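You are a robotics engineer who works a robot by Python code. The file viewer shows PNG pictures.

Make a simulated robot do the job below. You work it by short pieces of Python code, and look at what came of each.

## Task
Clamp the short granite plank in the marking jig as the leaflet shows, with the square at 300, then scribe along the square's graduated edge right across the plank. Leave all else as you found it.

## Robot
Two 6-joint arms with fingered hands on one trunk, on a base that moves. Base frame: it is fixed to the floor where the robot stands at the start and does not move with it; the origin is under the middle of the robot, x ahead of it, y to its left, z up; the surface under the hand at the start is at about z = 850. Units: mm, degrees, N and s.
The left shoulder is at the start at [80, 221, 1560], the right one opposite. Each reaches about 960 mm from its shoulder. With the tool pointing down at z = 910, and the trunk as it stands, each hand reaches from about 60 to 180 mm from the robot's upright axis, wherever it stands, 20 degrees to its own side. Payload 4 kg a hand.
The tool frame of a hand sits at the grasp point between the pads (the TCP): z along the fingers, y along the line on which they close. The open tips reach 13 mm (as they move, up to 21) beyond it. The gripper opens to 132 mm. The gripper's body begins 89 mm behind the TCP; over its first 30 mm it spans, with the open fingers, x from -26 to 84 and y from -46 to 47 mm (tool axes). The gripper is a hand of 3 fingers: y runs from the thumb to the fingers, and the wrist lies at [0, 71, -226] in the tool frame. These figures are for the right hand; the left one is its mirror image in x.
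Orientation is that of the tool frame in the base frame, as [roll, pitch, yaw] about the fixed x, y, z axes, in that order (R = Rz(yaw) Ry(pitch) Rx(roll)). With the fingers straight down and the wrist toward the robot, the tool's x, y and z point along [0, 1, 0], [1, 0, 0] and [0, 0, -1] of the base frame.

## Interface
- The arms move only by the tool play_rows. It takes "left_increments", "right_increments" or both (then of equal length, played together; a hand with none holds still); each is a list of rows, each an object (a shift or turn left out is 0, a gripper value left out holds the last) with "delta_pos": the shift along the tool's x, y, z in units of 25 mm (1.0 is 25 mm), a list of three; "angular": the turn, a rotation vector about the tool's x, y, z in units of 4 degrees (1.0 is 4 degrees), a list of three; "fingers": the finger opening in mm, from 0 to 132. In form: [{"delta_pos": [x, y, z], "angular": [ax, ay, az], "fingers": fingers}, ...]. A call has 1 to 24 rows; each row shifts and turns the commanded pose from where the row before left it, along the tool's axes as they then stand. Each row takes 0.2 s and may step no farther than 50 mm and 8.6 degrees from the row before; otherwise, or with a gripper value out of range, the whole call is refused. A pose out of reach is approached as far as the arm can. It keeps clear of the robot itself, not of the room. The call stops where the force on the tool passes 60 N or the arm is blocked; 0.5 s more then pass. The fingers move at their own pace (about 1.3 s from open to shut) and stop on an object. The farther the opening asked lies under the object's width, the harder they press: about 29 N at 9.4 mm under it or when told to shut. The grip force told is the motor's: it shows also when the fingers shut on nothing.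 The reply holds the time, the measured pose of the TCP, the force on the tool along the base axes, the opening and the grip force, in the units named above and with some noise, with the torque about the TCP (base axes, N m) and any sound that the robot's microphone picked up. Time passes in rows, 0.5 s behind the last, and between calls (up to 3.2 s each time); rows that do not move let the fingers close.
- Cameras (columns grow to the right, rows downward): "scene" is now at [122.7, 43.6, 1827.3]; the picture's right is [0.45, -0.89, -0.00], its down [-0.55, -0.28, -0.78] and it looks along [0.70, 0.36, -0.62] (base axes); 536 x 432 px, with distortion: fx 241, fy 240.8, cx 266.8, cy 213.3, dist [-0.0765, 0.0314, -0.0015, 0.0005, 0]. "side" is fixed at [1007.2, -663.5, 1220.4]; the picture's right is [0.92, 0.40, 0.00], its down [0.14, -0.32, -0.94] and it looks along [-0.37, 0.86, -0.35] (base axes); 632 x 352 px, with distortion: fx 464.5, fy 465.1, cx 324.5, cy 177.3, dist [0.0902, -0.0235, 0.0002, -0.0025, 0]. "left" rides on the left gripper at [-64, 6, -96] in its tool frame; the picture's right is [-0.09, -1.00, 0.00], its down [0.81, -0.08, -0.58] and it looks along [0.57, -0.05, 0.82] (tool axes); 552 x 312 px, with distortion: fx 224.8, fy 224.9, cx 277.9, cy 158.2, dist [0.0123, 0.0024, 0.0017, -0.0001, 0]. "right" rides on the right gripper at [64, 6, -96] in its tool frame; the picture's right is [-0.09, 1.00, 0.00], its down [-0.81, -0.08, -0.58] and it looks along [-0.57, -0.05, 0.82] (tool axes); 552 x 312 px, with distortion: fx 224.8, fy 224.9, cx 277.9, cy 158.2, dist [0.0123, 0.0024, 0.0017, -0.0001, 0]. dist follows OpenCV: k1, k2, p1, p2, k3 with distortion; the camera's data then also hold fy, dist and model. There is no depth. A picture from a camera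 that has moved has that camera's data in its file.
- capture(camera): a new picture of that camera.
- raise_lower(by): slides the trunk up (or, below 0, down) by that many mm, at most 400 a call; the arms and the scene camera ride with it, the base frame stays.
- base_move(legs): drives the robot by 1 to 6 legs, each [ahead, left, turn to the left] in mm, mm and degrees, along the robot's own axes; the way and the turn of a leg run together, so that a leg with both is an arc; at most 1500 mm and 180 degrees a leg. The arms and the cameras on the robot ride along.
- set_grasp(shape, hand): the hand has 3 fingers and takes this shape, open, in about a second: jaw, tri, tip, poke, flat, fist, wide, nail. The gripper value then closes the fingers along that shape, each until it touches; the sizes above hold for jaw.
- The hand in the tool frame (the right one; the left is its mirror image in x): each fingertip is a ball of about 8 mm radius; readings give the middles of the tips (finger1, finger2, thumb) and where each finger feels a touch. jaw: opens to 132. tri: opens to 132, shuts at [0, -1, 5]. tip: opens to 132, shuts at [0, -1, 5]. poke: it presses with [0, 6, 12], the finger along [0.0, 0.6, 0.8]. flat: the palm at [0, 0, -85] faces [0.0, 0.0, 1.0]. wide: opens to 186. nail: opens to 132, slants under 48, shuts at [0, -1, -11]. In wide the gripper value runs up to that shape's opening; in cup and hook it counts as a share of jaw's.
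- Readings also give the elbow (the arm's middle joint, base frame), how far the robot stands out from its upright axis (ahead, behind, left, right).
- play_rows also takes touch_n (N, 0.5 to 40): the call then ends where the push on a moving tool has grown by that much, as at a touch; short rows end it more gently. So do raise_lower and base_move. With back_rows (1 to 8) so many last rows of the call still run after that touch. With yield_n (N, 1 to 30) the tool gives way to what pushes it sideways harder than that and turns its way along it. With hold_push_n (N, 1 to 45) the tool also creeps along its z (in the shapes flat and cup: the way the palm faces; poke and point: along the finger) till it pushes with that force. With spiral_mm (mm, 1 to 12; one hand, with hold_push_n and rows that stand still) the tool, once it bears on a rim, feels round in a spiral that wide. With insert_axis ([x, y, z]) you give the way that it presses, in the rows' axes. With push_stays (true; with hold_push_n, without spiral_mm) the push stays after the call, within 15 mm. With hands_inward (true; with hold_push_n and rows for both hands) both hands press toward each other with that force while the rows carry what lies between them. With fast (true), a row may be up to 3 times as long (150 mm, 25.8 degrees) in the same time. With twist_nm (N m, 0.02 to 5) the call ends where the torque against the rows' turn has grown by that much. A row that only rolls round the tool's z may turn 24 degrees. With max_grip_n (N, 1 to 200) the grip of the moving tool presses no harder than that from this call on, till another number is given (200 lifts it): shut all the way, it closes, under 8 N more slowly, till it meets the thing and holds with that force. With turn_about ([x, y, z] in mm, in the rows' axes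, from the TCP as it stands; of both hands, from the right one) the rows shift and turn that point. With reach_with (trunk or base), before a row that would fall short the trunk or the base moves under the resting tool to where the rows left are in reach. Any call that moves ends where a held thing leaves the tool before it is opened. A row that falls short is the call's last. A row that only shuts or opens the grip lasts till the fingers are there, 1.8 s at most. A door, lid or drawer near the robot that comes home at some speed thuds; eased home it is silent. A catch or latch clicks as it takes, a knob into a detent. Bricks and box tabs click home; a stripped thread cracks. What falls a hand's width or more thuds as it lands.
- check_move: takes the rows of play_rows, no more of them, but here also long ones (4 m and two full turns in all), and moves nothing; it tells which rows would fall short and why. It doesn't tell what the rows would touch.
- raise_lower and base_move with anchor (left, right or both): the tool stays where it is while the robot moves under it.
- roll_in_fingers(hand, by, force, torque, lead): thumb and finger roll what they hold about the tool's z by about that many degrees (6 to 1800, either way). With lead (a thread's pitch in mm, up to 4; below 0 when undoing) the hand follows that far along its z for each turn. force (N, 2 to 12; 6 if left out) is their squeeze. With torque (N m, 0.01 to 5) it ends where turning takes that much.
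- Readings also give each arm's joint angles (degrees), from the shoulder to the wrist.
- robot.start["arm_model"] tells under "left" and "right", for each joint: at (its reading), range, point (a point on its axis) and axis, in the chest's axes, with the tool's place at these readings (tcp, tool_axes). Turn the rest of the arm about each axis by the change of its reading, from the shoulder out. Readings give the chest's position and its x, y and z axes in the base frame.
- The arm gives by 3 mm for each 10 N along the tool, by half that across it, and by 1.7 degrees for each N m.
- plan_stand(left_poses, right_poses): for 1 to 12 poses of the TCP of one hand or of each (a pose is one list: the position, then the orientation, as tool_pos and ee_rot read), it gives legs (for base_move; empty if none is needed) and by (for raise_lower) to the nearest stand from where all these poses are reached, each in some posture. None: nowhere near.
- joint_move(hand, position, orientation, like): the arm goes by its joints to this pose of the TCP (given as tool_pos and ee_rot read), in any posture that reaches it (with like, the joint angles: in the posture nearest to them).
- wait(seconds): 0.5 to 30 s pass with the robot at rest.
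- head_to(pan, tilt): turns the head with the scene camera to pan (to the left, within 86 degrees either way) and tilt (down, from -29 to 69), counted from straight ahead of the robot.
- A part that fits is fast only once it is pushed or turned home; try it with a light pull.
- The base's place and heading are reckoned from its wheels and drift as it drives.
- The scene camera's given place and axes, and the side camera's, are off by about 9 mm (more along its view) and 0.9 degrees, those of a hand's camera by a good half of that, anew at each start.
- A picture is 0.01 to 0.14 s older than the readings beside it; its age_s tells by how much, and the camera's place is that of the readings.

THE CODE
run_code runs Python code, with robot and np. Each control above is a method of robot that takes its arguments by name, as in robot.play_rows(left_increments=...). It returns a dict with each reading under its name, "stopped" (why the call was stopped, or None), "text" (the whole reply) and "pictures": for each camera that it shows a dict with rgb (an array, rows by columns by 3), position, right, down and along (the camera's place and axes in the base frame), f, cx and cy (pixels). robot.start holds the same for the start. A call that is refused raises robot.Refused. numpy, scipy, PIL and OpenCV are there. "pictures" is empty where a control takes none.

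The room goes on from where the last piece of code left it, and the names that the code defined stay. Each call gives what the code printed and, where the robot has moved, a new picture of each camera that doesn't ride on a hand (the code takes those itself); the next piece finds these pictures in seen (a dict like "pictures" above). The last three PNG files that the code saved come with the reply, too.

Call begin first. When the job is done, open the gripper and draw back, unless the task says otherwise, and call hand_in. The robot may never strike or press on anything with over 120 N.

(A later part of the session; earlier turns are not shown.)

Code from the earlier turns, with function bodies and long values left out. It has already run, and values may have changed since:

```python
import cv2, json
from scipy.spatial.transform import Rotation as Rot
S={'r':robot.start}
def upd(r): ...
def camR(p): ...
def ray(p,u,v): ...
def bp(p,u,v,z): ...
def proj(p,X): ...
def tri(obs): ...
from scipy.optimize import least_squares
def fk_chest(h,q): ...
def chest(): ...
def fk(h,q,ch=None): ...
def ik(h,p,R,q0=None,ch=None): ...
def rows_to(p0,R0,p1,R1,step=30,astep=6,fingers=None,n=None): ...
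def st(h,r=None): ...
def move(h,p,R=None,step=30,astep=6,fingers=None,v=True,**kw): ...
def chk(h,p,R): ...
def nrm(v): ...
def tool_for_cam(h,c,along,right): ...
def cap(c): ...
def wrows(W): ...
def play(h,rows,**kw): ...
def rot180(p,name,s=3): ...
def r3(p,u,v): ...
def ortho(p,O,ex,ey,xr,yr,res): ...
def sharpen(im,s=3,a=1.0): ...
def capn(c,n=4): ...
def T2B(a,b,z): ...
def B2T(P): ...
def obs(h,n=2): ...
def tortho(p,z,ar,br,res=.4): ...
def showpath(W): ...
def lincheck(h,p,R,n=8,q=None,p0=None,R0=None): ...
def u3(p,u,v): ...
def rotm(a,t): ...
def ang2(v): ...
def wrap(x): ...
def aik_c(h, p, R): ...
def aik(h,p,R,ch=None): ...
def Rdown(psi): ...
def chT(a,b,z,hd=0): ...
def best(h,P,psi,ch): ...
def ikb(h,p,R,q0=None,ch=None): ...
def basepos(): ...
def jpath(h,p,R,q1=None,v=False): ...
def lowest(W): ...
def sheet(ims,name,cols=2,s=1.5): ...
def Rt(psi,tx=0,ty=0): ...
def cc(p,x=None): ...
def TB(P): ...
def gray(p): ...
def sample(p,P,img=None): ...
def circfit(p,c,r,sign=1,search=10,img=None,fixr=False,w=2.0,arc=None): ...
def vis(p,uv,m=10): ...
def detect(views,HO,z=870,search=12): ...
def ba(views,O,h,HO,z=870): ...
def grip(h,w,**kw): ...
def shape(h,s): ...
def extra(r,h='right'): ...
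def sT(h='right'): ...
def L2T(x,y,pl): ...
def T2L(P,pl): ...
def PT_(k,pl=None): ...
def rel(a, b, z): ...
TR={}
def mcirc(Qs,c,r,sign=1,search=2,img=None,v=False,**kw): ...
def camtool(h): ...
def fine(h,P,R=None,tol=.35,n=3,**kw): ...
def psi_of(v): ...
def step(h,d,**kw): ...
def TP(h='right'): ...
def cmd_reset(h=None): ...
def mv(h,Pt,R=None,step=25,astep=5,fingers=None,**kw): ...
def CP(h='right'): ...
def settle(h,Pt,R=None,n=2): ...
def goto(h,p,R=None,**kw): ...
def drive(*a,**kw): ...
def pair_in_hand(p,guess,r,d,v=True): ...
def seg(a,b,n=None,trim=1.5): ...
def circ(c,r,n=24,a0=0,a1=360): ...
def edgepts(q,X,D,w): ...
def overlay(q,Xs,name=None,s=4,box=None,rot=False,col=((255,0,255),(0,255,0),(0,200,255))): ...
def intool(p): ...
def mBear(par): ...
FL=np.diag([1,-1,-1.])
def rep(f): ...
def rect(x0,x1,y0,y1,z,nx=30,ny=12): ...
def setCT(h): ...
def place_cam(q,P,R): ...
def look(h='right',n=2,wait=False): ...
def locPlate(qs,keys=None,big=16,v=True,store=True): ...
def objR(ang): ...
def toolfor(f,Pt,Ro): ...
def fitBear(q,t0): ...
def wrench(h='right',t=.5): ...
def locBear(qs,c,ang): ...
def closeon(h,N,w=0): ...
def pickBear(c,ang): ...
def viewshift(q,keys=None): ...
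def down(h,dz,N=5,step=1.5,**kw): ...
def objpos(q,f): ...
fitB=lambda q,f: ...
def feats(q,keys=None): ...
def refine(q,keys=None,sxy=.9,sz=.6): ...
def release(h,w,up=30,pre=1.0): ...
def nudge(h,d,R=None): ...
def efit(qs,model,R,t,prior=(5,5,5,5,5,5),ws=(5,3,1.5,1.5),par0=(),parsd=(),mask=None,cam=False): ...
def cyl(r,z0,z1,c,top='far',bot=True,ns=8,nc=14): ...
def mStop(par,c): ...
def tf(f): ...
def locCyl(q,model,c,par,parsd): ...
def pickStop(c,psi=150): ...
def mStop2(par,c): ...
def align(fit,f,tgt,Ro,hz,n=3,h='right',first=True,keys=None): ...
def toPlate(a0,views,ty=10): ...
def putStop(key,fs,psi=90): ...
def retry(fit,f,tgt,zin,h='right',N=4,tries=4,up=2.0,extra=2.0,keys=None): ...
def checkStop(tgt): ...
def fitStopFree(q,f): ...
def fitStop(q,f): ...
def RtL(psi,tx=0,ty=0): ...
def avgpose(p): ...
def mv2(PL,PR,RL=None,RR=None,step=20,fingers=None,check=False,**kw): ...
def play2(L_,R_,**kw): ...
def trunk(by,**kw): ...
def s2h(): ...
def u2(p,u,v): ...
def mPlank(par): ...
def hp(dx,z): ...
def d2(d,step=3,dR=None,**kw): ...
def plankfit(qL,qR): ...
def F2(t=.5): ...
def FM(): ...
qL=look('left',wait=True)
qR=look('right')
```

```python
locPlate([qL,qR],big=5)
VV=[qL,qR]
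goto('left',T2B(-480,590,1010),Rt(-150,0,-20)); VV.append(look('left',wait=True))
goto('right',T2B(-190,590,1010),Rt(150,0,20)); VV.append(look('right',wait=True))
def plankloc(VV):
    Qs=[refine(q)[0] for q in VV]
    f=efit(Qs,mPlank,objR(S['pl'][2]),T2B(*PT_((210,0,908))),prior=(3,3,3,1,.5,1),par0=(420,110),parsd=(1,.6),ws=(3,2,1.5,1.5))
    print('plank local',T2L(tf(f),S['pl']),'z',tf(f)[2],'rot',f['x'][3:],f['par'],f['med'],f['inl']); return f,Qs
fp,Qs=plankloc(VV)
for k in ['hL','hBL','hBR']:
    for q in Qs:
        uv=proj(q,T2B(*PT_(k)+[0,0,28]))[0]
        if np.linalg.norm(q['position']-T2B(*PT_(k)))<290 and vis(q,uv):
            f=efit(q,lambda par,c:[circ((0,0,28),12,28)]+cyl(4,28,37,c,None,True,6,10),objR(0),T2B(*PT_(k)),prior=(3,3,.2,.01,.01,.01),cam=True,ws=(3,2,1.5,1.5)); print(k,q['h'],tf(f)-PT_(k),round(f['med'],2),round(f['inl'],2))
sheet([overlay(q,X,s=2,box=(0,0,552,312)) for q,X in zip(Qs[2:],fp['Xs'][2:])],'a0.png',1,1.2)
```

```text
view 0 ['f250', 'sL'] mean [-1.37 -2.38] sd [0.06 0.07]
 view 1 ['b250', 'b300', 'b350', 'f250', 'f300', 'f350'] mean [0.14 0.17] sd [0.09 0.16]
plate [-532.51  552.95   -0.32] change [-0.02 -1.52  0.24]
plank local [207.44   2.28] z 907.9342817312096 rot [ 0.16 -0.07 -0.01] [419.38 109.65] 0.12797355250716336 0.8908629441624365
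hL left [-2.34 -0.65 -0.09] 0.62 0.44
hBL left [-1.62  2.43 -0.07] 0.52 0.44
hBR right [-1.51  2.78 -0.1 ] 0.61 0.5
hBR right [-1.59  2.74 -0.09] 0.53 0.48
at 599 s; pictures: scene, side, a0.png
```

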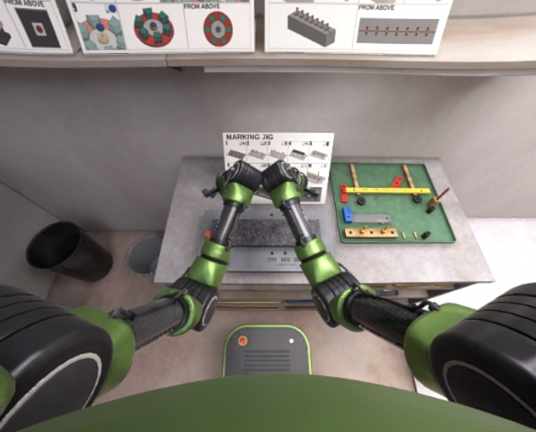

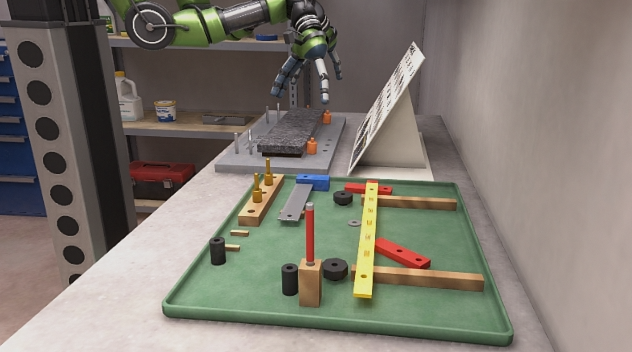

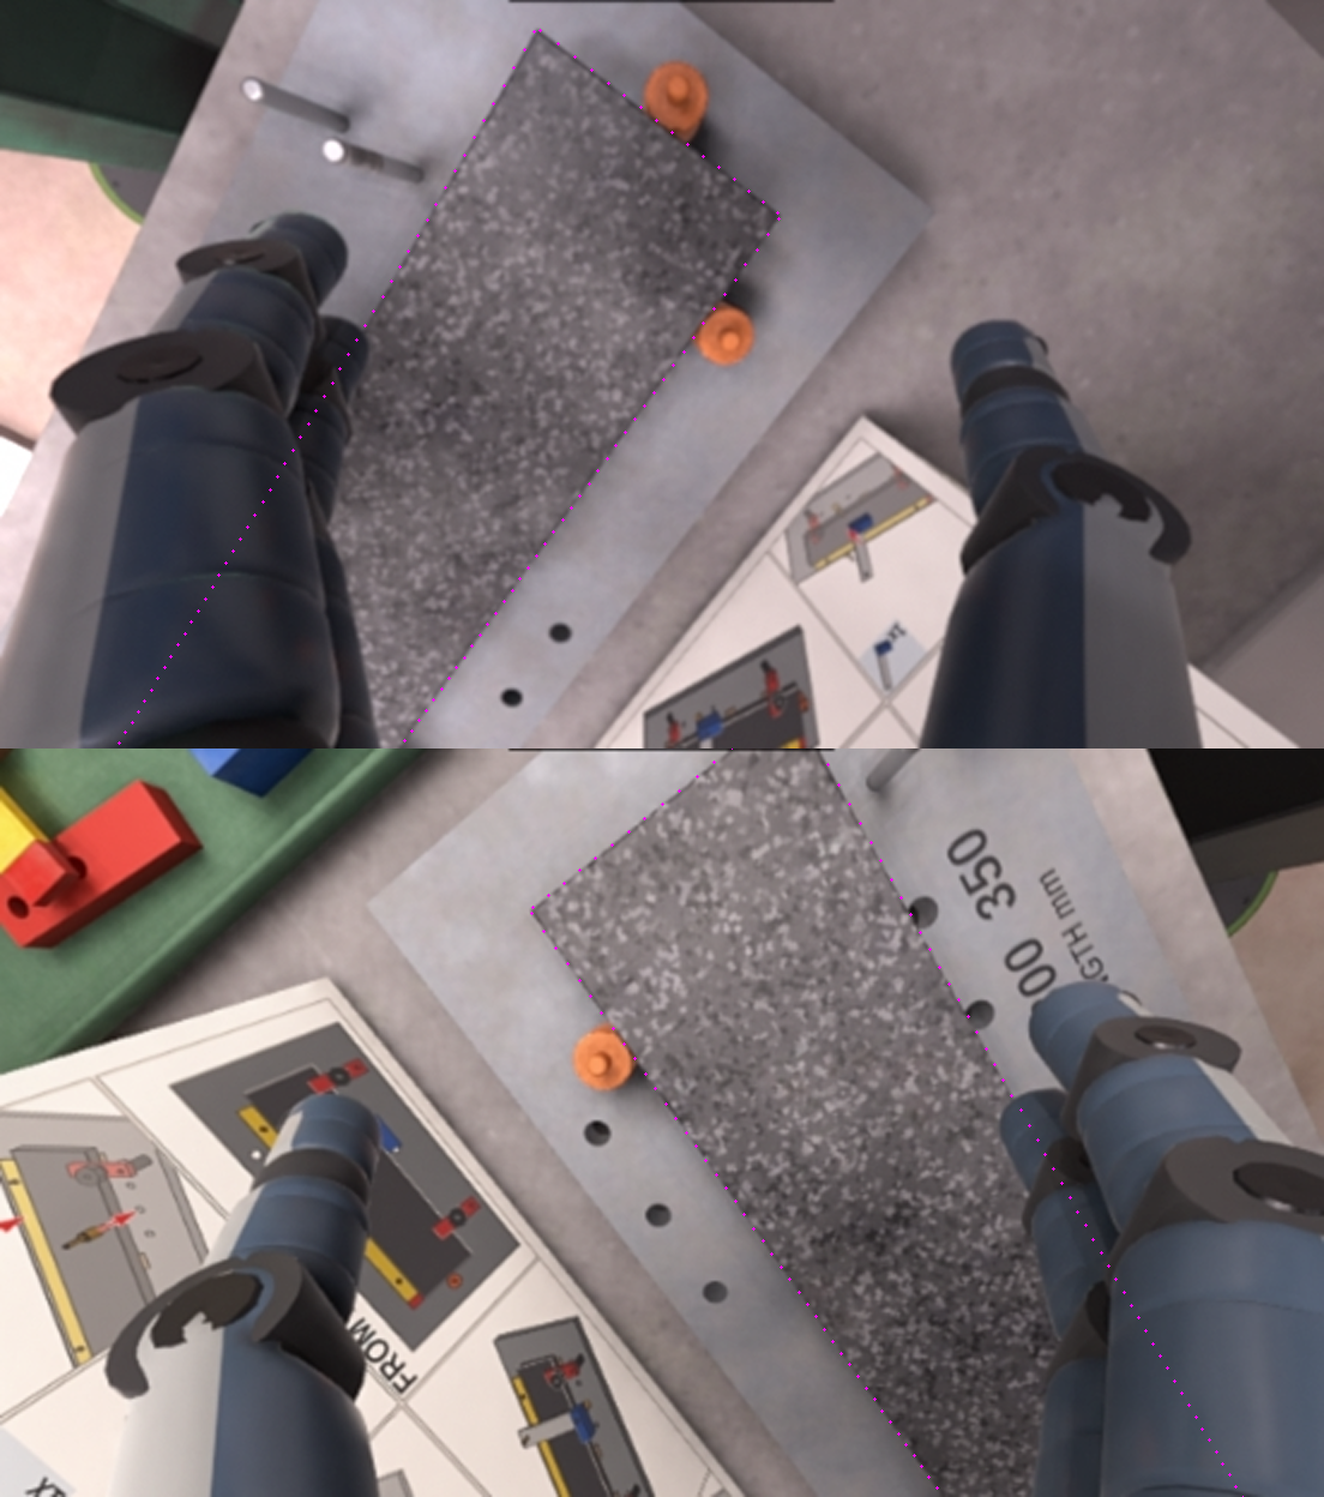

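```python
pa=S['pl'][2]; pc=tf(fp)
def hp(dx,z): return np.r_[L2T(dx,0,(pc[0],pc[1],pa)),z]
RL_,RR_=Rdown(-178+pa),Rdown(178+pa)
goto('left',T2B(*hp(-90,990)),RL_); goto('right',T2B(*hp(90,990)),RR_)
mv2(hp(-90,925),hp(90,925),RL_,RR_,fingers=126); mv2(hp(-90,915),hp(90,915),RL_,RR_); r=mv2(hp(-90,901.5),hp(90,901.5),step=3,touch_n=4); s2h()
upd(robot.play_rows(left_increments=[{'fingers':114}],right_increments=[{'fingers':114}],max_grip_n=200))
upd(robot.play_rows(left_increments=[{'fingers':0}],right_increments=[{'fingers':0}],max_grip_n=200)); FM()
qL=look('left'); qR=look('right'); sheet([qL,qR],'a1.png',2,1.5)
for q in (qL,qR): qq,ks=refine(q); print(ks,qq.get('corr'))
```

```text
left T[-414.51  556.86  901.8 ] psi -178.4 tilt [0.2  0.11] F[-0.2   0.37 -0.2 ] M[-0.    0.02  0.  ] w 126.7 gf 0.1 stop None [] [-19.3, -1.0, 0.0, 95.9, -15.7, -57.5, -155.1]
right T[-234.43  553.58  902.2 ] psi 177.4 tilt [-0.1 -0.1] F[ 0.15 -0.56 -1.4 ] M[-0.02 -0.01  0.01] w 125.6 gf 0.0 stop None [] [-21.8, -0.3, 0.0, 95.0, -18.0, -58.5, -151.3]
L [-414.4   557.24  901.5 ] [-0.31  2.39  0.15] R [-233.93  553.85  901.3 ] [0.31 3.28 0.15] sum [-0.    5.66  0.3 ] Mz -0.02 0.02
   M [-0.11  0.   -0.02] [-0.11 -0.01  0.02]
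['b250', 'b300'] [ 0.04 -2.   -0.27  0.01  0.02 -0.08]
['b250', 'b350'] [-0.37 -1.07  0.13  0.01  0.    0.02]
at 610 s; pictures: scene, side, a1.png
```

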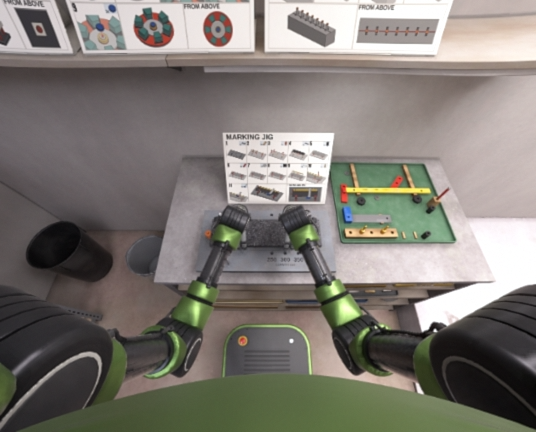

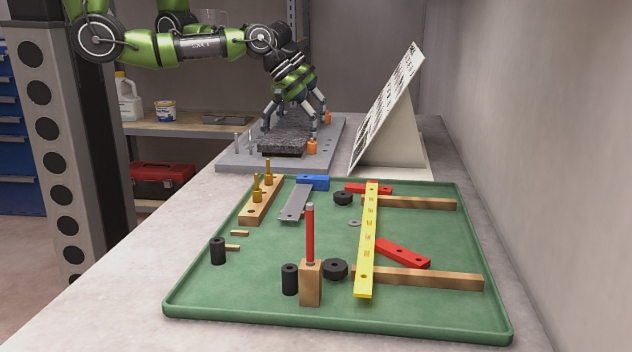

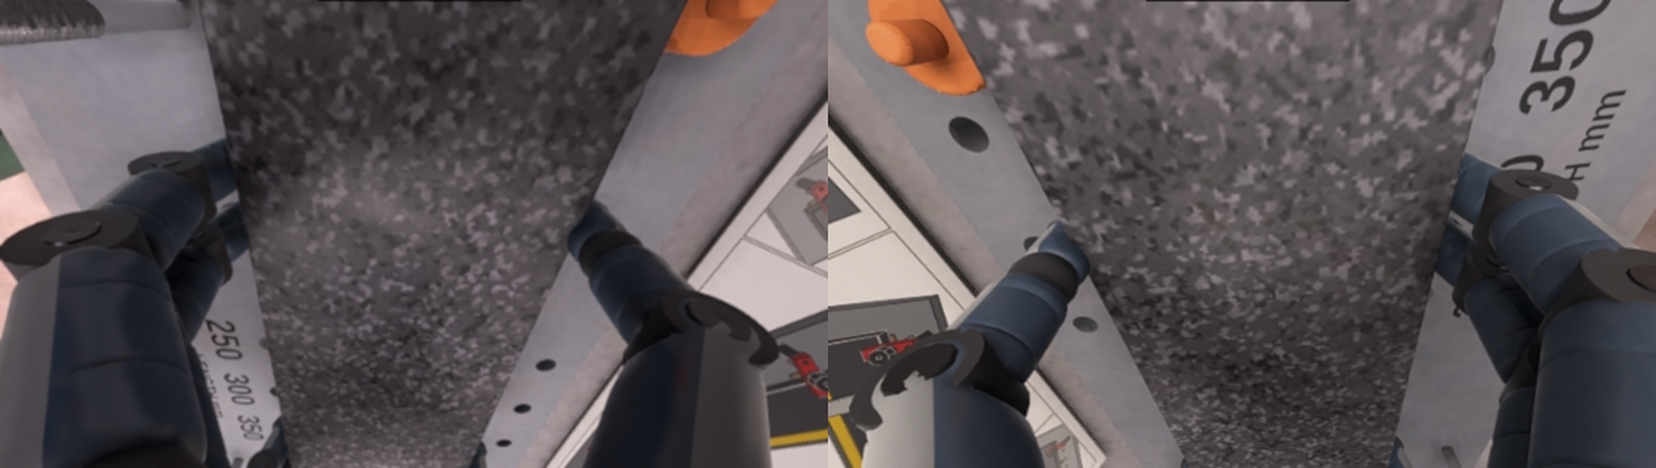

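```python
REF={}
for q in (qL,qR):
    qq,ks=refine(q); g=cv2.cvtColor(qq['rgb'],cv2.COLOR_RGB2GRAY); m=np.zeros_like(g); cv2.fillPoly(m,[np.array([[190,10],[380,10],[330,290],[220,290]] if q['h']=='left' else [[150,10],[400,10],[360,290],[260,290]])],255)
    pts=cv2.goodFeaturesToTrack(g,150,.02,7,mask=m); X=np.array([bp(qq,u,v,908) for u,v in pts[:,0]])
    hs={k:circfit(qq,PT_(k),6.05,search=2.5)[0] for k in ks}; REF[q['h']]=(qq,g,pts,X,hs)
def plankshift(h):
    qq,g,pts,X,hs=REF[h]; q=look(h); g2=cv2.cvtColor(q['rgb'],cv2.COLOR_RGB2GRAY)
    p2,stt,er=cv2.calcOpticalFlowPyrLK(g,g2,pts,None,winSize=(15,15),maxLevel=2); ok=stt[:,0]==1
    mk=lambda x: place_cam(q,qq['tp']+x[:3],Rot.from_rotvec(np.radians(x[3:])).as_matrix()@qq['tR'])
    s=least_squares(lambda x:(proj(mk(x),X[ok])-p2[ok,0]).ravel(),np.zeros(6),loss='soft_l1',f_scale=.2); qn=mk(s.x)
    d=[]
    for k,c in hs.items():
        cf,r,e,stg=circfit(qn,c,6.05,search=4)
        if e<.15 and 5.6<r<6.5: d.append(c-cf)
    return (np.mean(d,0)[:2] if d else np.full(2,np.nan))
S['heavy']=True; cmd_reset()
print(plankshift('left'),plankshift('right'))
d2(np.array([0,0,2.]),step=1); F2(); print(plankshift('left'),plankshift('right'))
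goal=np.array([2.0,-1.8])
for i in range(7):
    sl,sr=plankshift('left'),plankshift('right'); ex=goal[0]-np.nanmean([sl[0],sr[0]]); el,er=goal[1]-sl[1],goal[1]-sr[1]
    print('shift',sl,sr)
    if max(abs(ex),abs(el),abs(er))<.45: break
    cl=lambda v: float(np.clip(np.nan_to_num(v)*.7,-1,1)) if abs(v)>.3 else 0.
    d2(np.array([cl(ex),cl(el),0]),dR=np.array([cl(ex),cl(er),0]),step=.6); F2()
```

```text
[-0.13 -0.09] [ 0.1  -0.16]
L [-414.39  556.93  901.6 ] [-0.93  2.05 -2.25] R [-234.89  553.09  900.8 ] [ 1.91  2.65 -3.68] sum [ 0.98  4.69 -5.93] Mz -0.1 -0.03
[ 0.23 -0.85] [ 0.31 -0.87]
shift [ 0.12 -0.95] [ 0.3  -0.84]
L [-415.11  554.85  902.3 ] [-2.15  1.98 -2.73] R [-233.75  552.34  900.7 ] [ 0.52  3.32 -4.47] sum [-1.62  5.3  -7.2 ] Mz -0.05 0.0
shift [ 0.28 -1.54] [ 0.4  -1.52]
L [-414.92  554.79  902.3 ] [-2.9   2.63 -2.32] R [-233.66  552.31  900.9 ] [ 0.18  1.41 -6.67] sum [-2.72  4.04 -8.99] Mz -0.08 -0.04
shift [ 0.51 -1.71] [ 0.59 -1.73]
L [-414.79  554.86  902.2 ] [-3.82  1.63 -1.7 ] R [-233.41  552.44  900.9 ] [-1.17 -0.27 -5.93] sum [-5.    1.37 -7.63] Mz -0.08 -0.02
shift [ 0.59 -1.67] [ 0.74 -1.65]
L [-412.99  553.91  903.2 ] [-4.95  0.36 -1.72] R [-232.98  551.06  901.1 ] [-0.31  0.51 -7.82] sum [-5.26  0.87 -9.54] Mz -0.08 -0.05
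shift [ 2.45 -2.22] [ 2.47 -2.25]
L [-412.99  553.91  903.2 ] [-5.33  0.18 -1.92] R [-232.96  551.16  901.1 ] [-0.12  0.67 -8.94] sum [ -5.45   0.85 -10.86] Mz -0.1 -0.03
shift [ 2.51 -2.13] [ 2.47 -2.21]
L [-413.15  554.06  903.2 ] [-3.38  0.66 -1.74] R [-231.8   552.59  900.8 ] [ 0.57 -2.22 -7.86] sum [-2.81 -1.57 -9.6 ] Mz -0.06 -0.01
shift [ 2.17 -1.88] [ 2.21 -1.84]
at 618 s; pictures: scene, side
```

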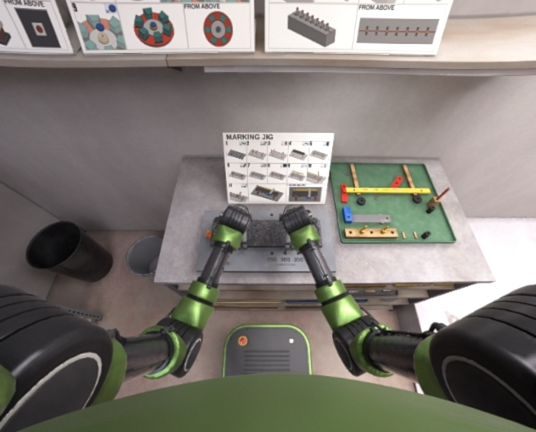

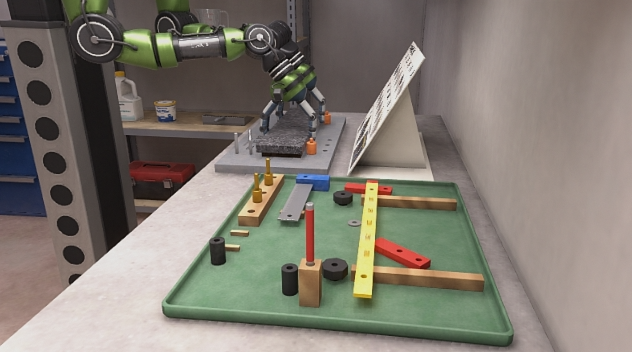

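```python
d2(np.array([0,0,-1.]),dR=np.array([0,0,-2.4]),step=1); F2(); print(plankshift('left'),plankshift('right'))
upd(robot.play_rows(left_increments=[{'fingers':108}],right_increments=[{'fingers':108}])); upd(robot.play_rows(left_increments=[{'fingers':126}],right_increments=[{'fingers':126}])); F2()
print(plankshift('left'),plankshift('right'))
S['heavy']=False; cmd_reset()
d2(np.array([0,0,25.]),step=5); d2(np.array([0,0,75.]),step=15,fingers=132)
VV=[look('left',wait=True),look('right')]
goto('left',T2B(-470,600,1010),Rt(-150,0,-20)); VV.append(look('left',wait=True))
goto('right',T2B(-190,590,1010),Rt(150,0,20)); VV.append(look('right',wait=True))
locPlate(VV,big=0)
fp,Qs=plankloc(VV)
def stopsloc(Qs):
  for k in ['hL','hBL','hBR']:
    for q in Qs:
        uv=proj(q,T2B(*PT_(k)+[0,0,28]))[0]
        if np.linalg.norm(q['position']-T2B(*PT_(k)))<290 and vis(q,uv):
            f=efit(q,lambda par,c:[circ((0,0,28),12,28)]+cyl(4,28,37,c,None,True,6,10),objR(0),T2B(*PT_(k)),prior=(3,3,.2,.01,.01,.01),cam=True,ws=(3,2,1.5,1.5)); print(k,q['h'],tf(f)-PT_(k),round(f['med'],2),round(f['inl'],2))
stopsloc(Qs)
sheet([overlay(q,X,s=2,box=(0,0,552,312)) for q,X in zip(Qs[2:],fp['Xs'][2:])],'a0.png',1,1.2)
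```

```text
L [-413.18  553.96  903.2 ] [-3.23  1.31 -0.07] R [-231.84  552.81  900.5 ] [ 1.78 -3.01  0.25] sum [-1.45 -1.7   0.18] Mz -0.06 0.02
[ 2.26 -1.73] [ 2.18 -1.8 ]
L [-411.33  554.56  902.4 ] [-0.11  0.02 -0.59] R [-231.94  552.84  900.7 ] [-0.28  0.18  0.07] sum [-0.39  0.2  -0.52] Mz -0.04 -0.04
[ 2.04 -1.87] [ 2.19 -1.89]
!! ['right hand out of reach, approached as far as the arm can: row 6 (row 6: the arm would meet the other arm; short by 7.0 mm and 4.0 degrees)']
 view 0 ['b250', 'f250'] mean [-1.14  0.78] sd [0.2  0.15]
 view 1 ['b250', 'b300', 'b350', 'f250', 'f300', 'f350'] mean [ 0.56 -0.17] sd [0.19 0.04]
 view 2 ['b250', 'sL'] mean [-1.   -0.57] sd [0.03 0.22]
 view 3 ['b250', 'b300', 'b350', 'f300', 'f350'] mean [-0.08  0.21] sd [0.08 0.13]
plate [-531.89  554.28   -0.3 ] change [0.62 1.32 0.02]
plank local [209.55   0.2 ] z 908.1122724710775 rot [ 0.03 -0.07 -0.1 ] [419.47 109.58] 0.12934464532593692 0.8841309823677582
hL left [-0.02 -0.57 -0.08] 0.44 0.51
hBL left [-0.79  0.74 -0.06] 0.62 0.48
hBR right [-0.6   0.64 -0.12] 0.62 0.42
hBR right [-0.51  0.8  -0.12] 0.36 0.66
at 630 s; pictures: scene, side, a0.png
```

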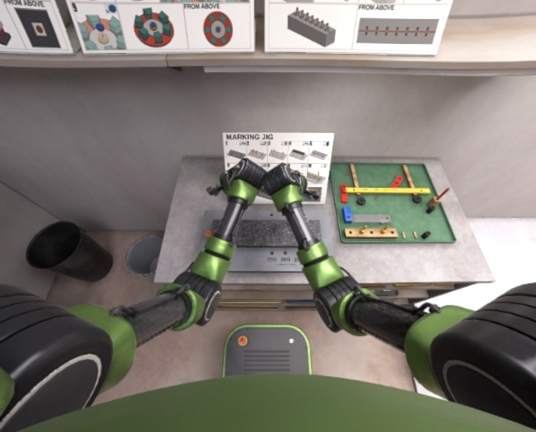

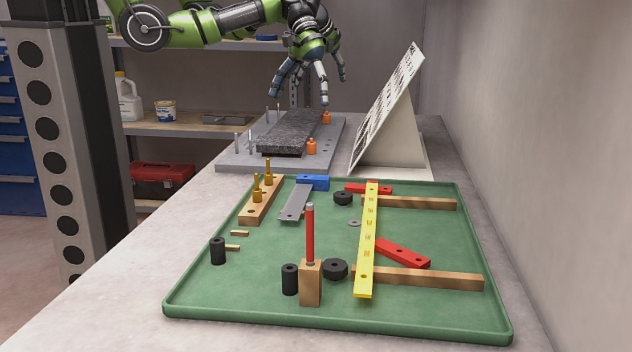

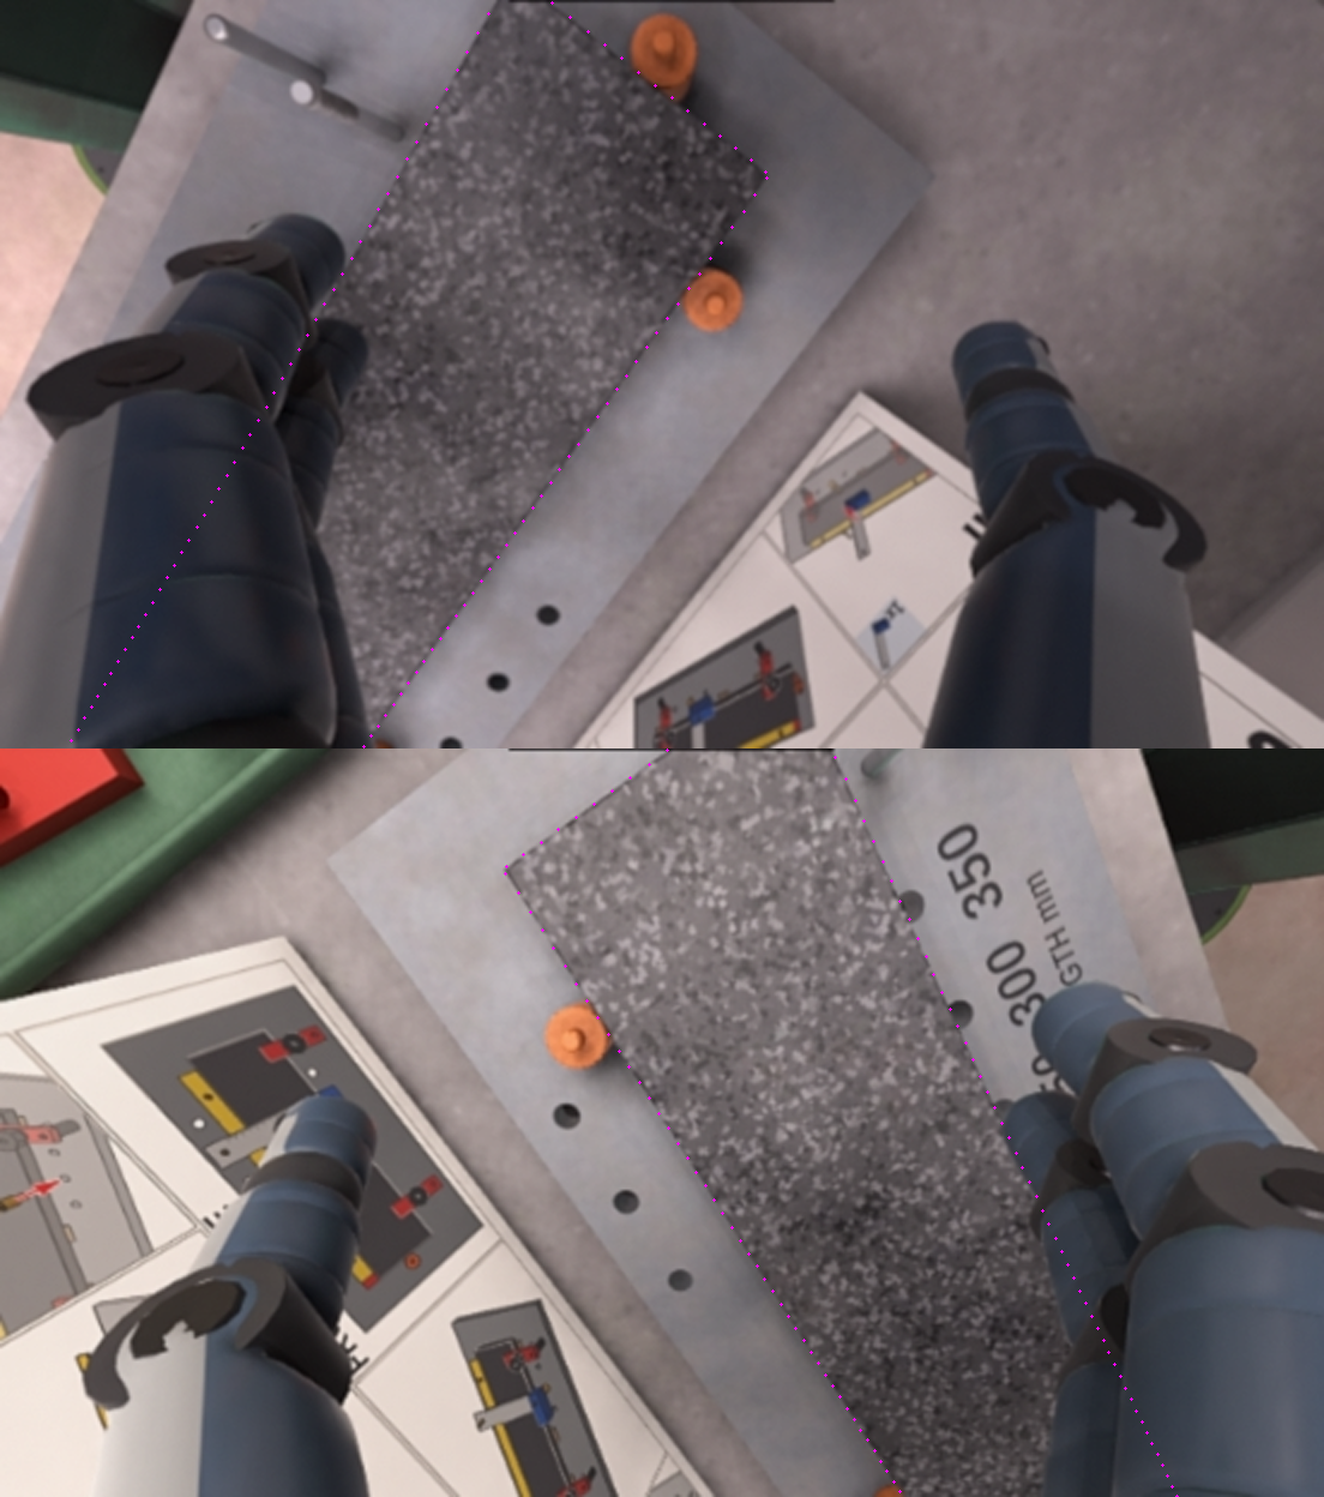

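```python
goto('right',T2B(-150,560,1030),Rdown(150))
goto('left',rel(-250,540,1060),Rdown(-130))
trunk(1560-S['r']['chest position'][2])
pp,Rp,_=fk('left',np.array([5,-10,0,125,-30,-70,-60.])); print(B2T(pp)); goto('left',pp,Rp)
goto('right',rel(320,550,1010),Rdown(100)); drive(0,40); grip('right',50)
goto('right',T2B(334,540,960),Rdown(90)); q1=look(wait=True)
goto('right',T2B(365,580,960),Rt(100,0,-10)); q2=look(wait=True)
def mPost(par,c): return cyl(par[0],0,par[1],c,'far')+[circ((0,0,par[1]),par[2],16)]
POST={}
for k in ['post1','post2']:
    qs=[q for q in (q1,q2) if 10<proj(q,T2B(*TR[k]))[0][1]<300]
    c=circfit(qs[0],TR[k],4.6,search=9)[0]; print(k,c,len(qs))
    f=efit(qs,mPost,objR(0),T2B(c[0],c[1],856),prior=(3,3,.5,.1,.1,.01),par0=(10.5,36,4.5),parsd=(1,2,.5),cam=True); print(tf(f),f['par'],f['med'],f['inl']); POST[k]=f
sheet([q1,q2],'a0.png',2,1.5)
```

```text
trunk 1558.7 None []
[-606.73  611.98 1159.34]
base [-4.4 40.2  0.5] None []
post1 [327.01 553.05 891.91] 2
[327.03 553.86 855.92] [10.97 36.11  4.32] 0.14565296069288303 0.7833333333333333
post2 [388.82 672.25 892.72] 2
[389.5  674.5  855.54] [10.82 35.6   4.05] 0.14443476259686955 0.8166666666666667
at 647 s; pictures: scene, side, a0.png
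```

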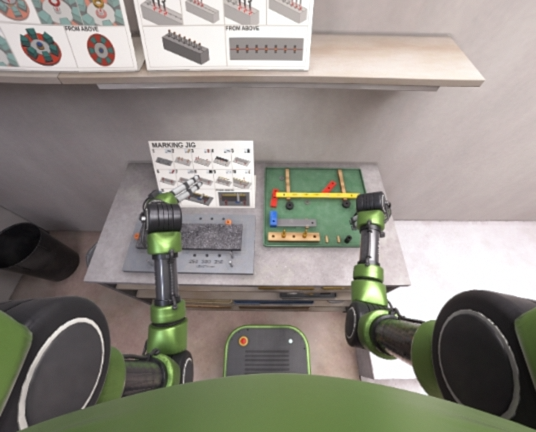

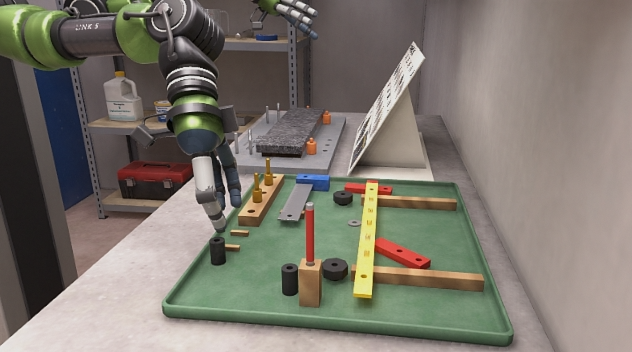

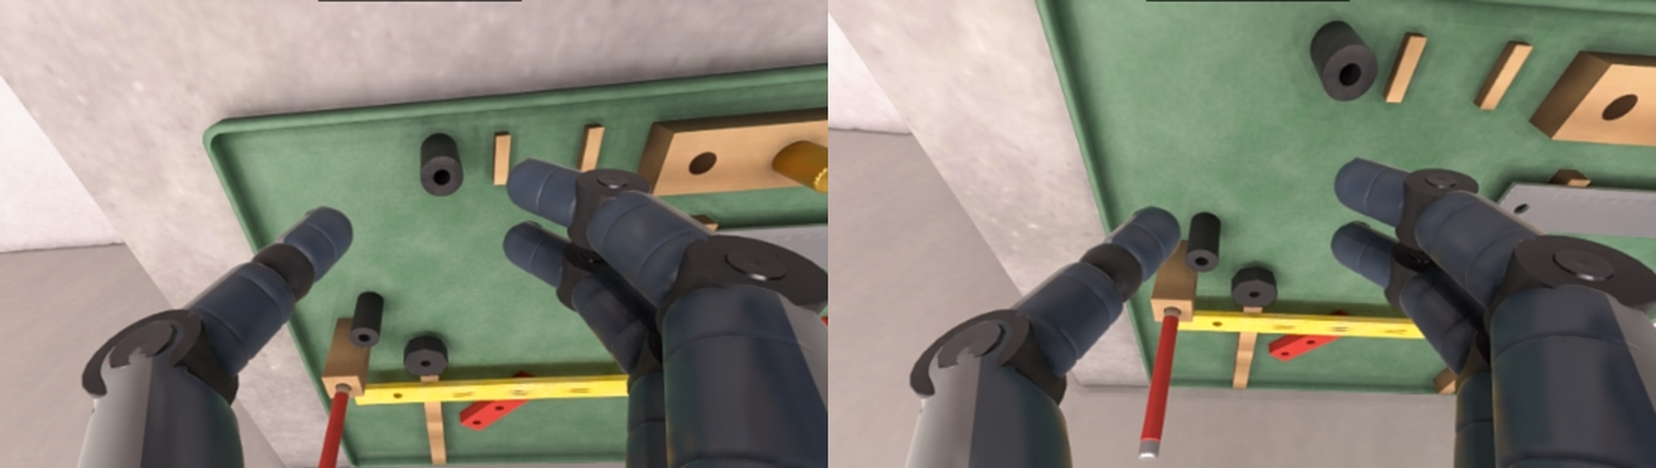

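```python
PP=(10.95,36,4.45); PS=(.08,.2,.1)
def fitPost(q,f,free=False):
    return efit(intool(q),mPost,f['R'],f['t'],prior=(1.5,3,1,3,3 if free else .6,.01),par0=PP,parsd=PS,cam=True,ws=(4,2,1.5,1.5))
def pickPost(c,R,zg=880):
    grip('right',40); zt=B2T(R[:,2])
    for hz in (55,32):
        P=np.array([c[0],c[1],zg])-zt*4.5+B2T(R[:,1])*3.5+[0,0,hz]; mv('right',P,R); q=look(wait=True); c1=tf(locCyl(q,mPost,(c[0],c[1],856),PP,PS)); c=c1 if hz==55 else (c+c1)/2
    P=np.array([c[0],c[1],zg])-zt*4.5+B2T(R[:,1])*3.5
    mv('right',P+[0,0,15],R); r=mv('right',P,step=3,touch_n=3); print(sT())
    if r['stopped']: raise Exception('touch')
    grip('right',28); closeon('right',15); print(S['r']['right_fingertips'])
    q=look(); f=dict(R=q['tR'].T@objR(-90),t=q['tR'].T@(T2B(c[0],c[1],856)-q['tp'])); f=fitPost(q,f); rep(f)
    down('right',-12,N=0,step=4); down('right',-40,N=0,step=10); q=look(); f=fitPost(q,f); rep(f); return f,q
fo,q=pickPost(tf(POST['post1']),Rdown(90)); overlay(intool(q),fo['X'],'a0.png',s=5,box=(200,60,370,210),rot=True)
```

```text
cyl [326.9  554.05 855.87] [10.89 35.9   4.3 ] 0.11 1.0
cyl [328.25 553.27 855.86] [10.9  35.91  4.32] 0.01 1.0
right T[323.23 555.68 885.4 ] psi 90.2 tilt [-0.2  0.3] F[ 0.33  0.42 -0.6 ] M[ 0.02 -0.01 -0.01] w 39.8 gf 0.0 stop None []
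right T[323.14 555.71 885.5 ] psi 90.2 tilt [-0.2  0.4] F[0.12 0.04 0.63] M[-0.01  0.01  0.  ] w 13.5 gf 10.7 stop None ['right_touch: [[10.8, 8.6, 5.3], [-6.1, 7.3, 4.1], [1.4, -10.2, 3.9]]']
[[12.2, 13.9, 4.9], [-12.7, 10.9, 3.7], [0.4, -16.5, 3.6]]
t [ 0.69 -2.87 30.96] rpy [-4.57  0.01  0.14] par [10.87 35.92  4.49] med 0.65 inl 0.48 n 21 sd [0.33 0.14 0.59 0.27 0.37 0.01]
t [ 1.6   0.18 30.87] rpy [-9.65  0.29  0.1 ] par [10.95 36.04  4.38] med 0.15 inl 0.80 n 25 sd [0.28 0.11 0.55 0.26 0.42 0.01]
at 659 s; pictures: scene, side, a0.png
```

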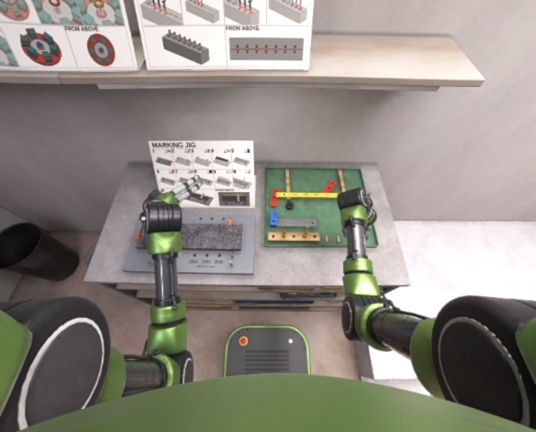

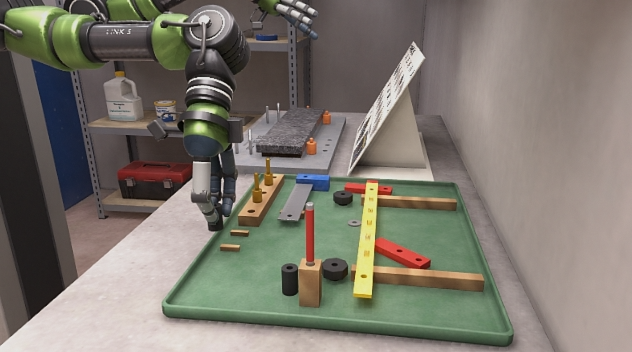

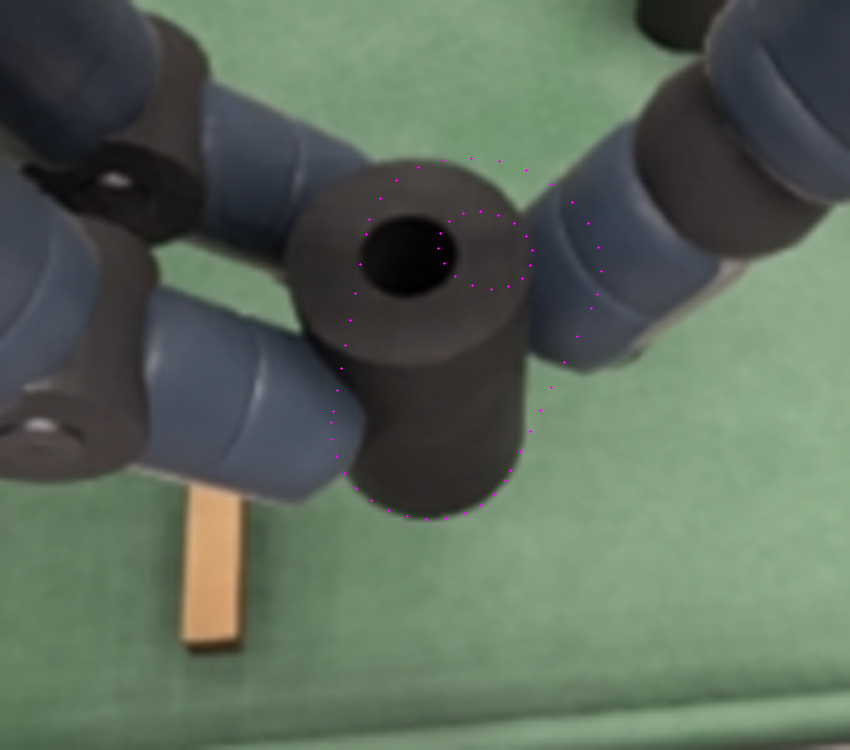

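```python
def mPost(par,c): return cyl(par[0],0,par[1],c,'all',nc=18,ns=12)+[circ((0,0,par[1]),par[2],24)]
f=dict(R=FL.copy(),t=np.array([1.8,.3,30.]))
fo=efit(intool(q),mPost,f['R'],f['t'],prior=(2,3,1,3,1,.01),par0=PP,parsd=PS,cam=True,ws=(6,4,2,1.5,1.5)); rep(fo)
fo=fitPost(q,fo,True); rep(fo)
overlay(intool(q),fo['X'],'a0.png',s=5,box=(200,60,370,210),rot=True)
```

```text
t [ 1.91 -0.32 29.41] rpy [ 2.63 -1.54 -0.04] par [10.99 36.06  4.35] med 0.10 inl 0.95 n 91 sd [0.26 0.05 0.49 0.09 0.16 0.01]
t [ 2.   -0.29 29.26] rpy [ 2.58 -1.55 -0.04] par [10.97 36.04  4.33] med 0.10 inl 0.91 n 91 sd [0.25 0.05 0.5  0.09 0.16 0.01]
at 659 s; pictures: a0.png
```

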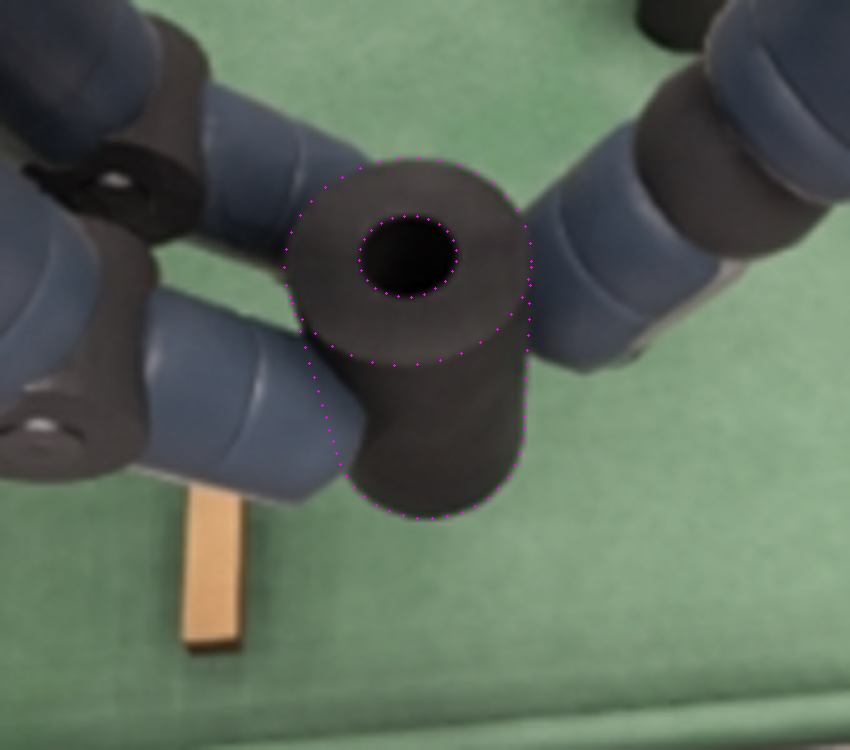

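```python
for psi in (90,110,120):
  for b0 in (40,0,-40):
    ch=chT(-480,b0,1560); print(psi,b0,[round(best('right',(-147,440,z),psi,ch)) for z in (900,965,1000)])
def toPlate(a0,views,ty=10,b0=40,psi=90,z=1010):
    mv('right',(CP()[0],CP()[1],1010)); goto('right',rel(320,530,1015),Rdown(100)); drive(a0,b0); qs=[]
    for a,b in views: goto('right',T2B(a,b,z),Rt(psi,0,ty)); qs.append(look(wait=True))
    locPlate(qs); return qs[-1]
q=toPlate(-480,[(-220,490),(-180,480)],b0=-10,psi=100); fo=fitPost(q,fo); rep(fo)
sheet([overlay(q,TB([PT_(k) for k in S['free']]),s=2,box=(0,0,552,312),rot=True)],'a0.png',1,1)
```

```text
90 40 [32, 24, 19]
90 0 [32, 23, 19]
90 -40 [32, 24, 19]
110 40 [38, 26, 21]
110 0 [43, 32, 26]
110 -40 [45, 36, 31]
120 40 [36, 25, 19]
120 0 [42, 30, 25]
120 -40 [48, 36, 31]
base [-478.7   -6.1   -0.6] None []
 view 0 ['b250', 'b300', 'b350', 'f250', 'f300', 'f350', 'sR', 'qR'] mean [-0.05 -0.17] sd [0.15 0.24]
 view 1 ['b300', 'b350', 'f250', 'f300', 'f350', 'sR', 'qR'] mean [0.06 0.15] sd [0.12 0.1 ]
plate [-535.36  552.13   -0.26] change [-3.46 -2.15  0.03]
t [ 2.89 -0.17 28.78] rpy [ 2.55 -0.19  0.03] par [10.95 36.16  4.3 ] med 0.12 inl 0.95 n 92 sd [0.24 0.06 0.49 0.1  0.17 0.01]
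at 667 s; pictures: scene, side, a0.png
```

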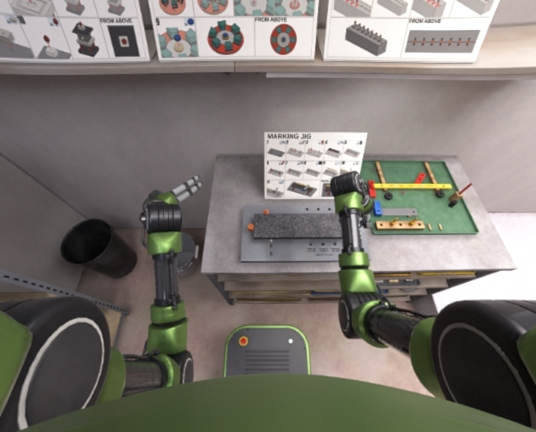

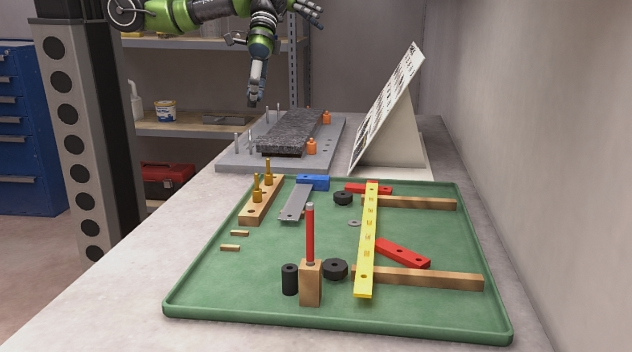

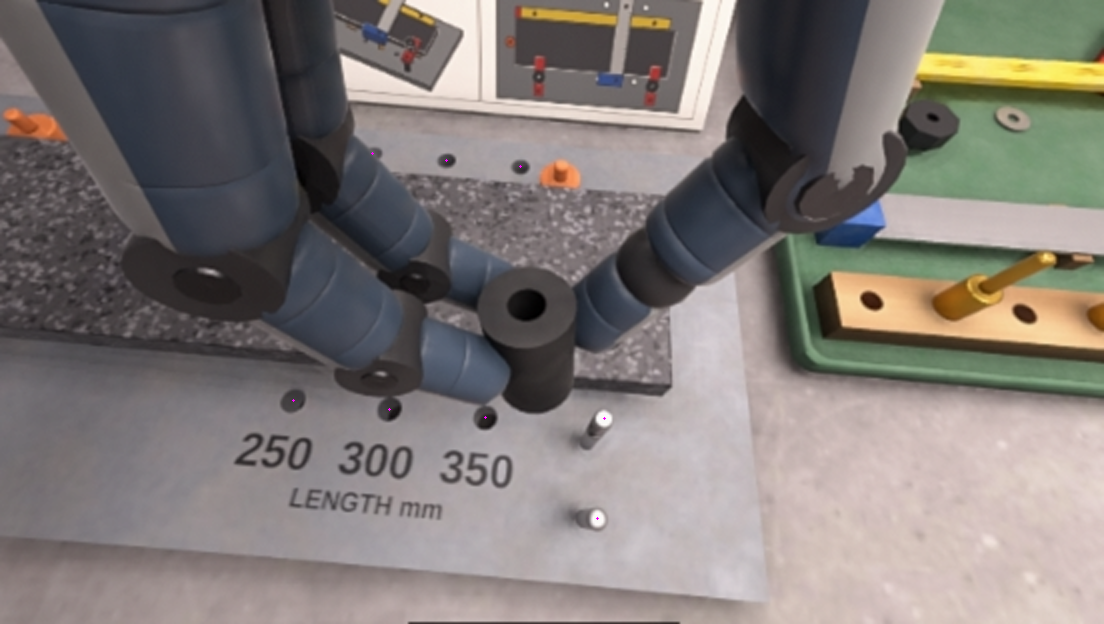

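```python
def fitPost(q,f,free=False):
    return efit(intool(q),mPost,f['R'],f['t'],prior=(.5,3,.3,3,.3,.01),par0=(10.97,36.05,4.33),parsd=(.05,.1,.1),cam=True,ws=(4,2,1.5,1.5))
fo['t']=np.array([2.3,-.2,29.2]); fo['R']=Rot.from_euler('xyz',[2.55,-.8,0],degrees=True).as_matrix()@FL
fo=fitPost(q,fo); rep(fo)
tgt=PT_((385.1,-112.6,872)); Ro=objR(-90); Pt,R=toolfor(fo,tgt,Ro)
goto('right',T2B(Pt[0],Pt[1],990),R)
fo,q=align(fitPost,fo,tgt,Ro,56,n=2); rep(fo)
overlay(q,[TB([PT_(k) for k in S['free']]),TB([tgt])],'a0.png',s=4,box=(150,20,400,220),rot=True)
r=down('right',20,N=3); print(sT())
q=look(wait=True); fo=fitPost(q,fo); rep(fo); print(objpos(refine(q)[0],fo)-tgt)
overlay(q,[TB([PT_(k) for k in S['free']]),TB([tgt])],'a1.png',s=4,box=(150,20,400,220),rot=True)
```

```text
t [ 2.75 -0.17 28.99] rpy [ 2.55 -0.17  0.03] par [10.99 36.14  4.3 ] med 0.12 inl 0.96 n 92 sd [0.13 0.06 0.23 0.1  0.12 0.01]
  err [-0.01 -0.9  56.58] ang [ 0.27  0.69 -0.03] ['f250', 'f300']
  err [-0.65 -0.27 55.19] ang [ 0.31  0.06 -0.06] ['f250', 'f300']
t [ 2.68 -0.06 28.82] rpy [ 2.02 -0.42  0.02] par [10.99 36.05  4.32] med 0.12 inl 0.94 n 94 sd [0.13 0.05 0.23 0.09 0.12 0.01]
right T[-150.85  439.65  952.3 ] psi 90.0 tilt [-2.1 -0.1] F[ 0.62  0.34 -1.  ] M[ 0.01 -0.02  0.02] w 12.9 gf 14.5 stop stopped in row 6 (right hand): the force on the tool changed by as much as was asked; the commanded pose now lies on the row's line, as far along as the tool got ['right_touch: [[9.4, 9.2, 4.2], [-5.6, 8.1, 4.9], [2.2, -9.8, 4.3]]', "stopped in row 6 (right hand): the force on the tool changed by as much as was asked; the commanded pose now lies on the row's line, as far along as the tool got"]
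t [ 2.43 -0.32 28.81] rpy [ 2.62 -1.03 -0.01] par [10.98 36.03  4.31] med 0.12 inl 0.94 n 94 sd [0.13 0.05 0.23 0.09 0.12 0.01]
[-0.49 -0.44 50.79]
at 673 s; pictures: scene, side, a0.png, a1.png
```

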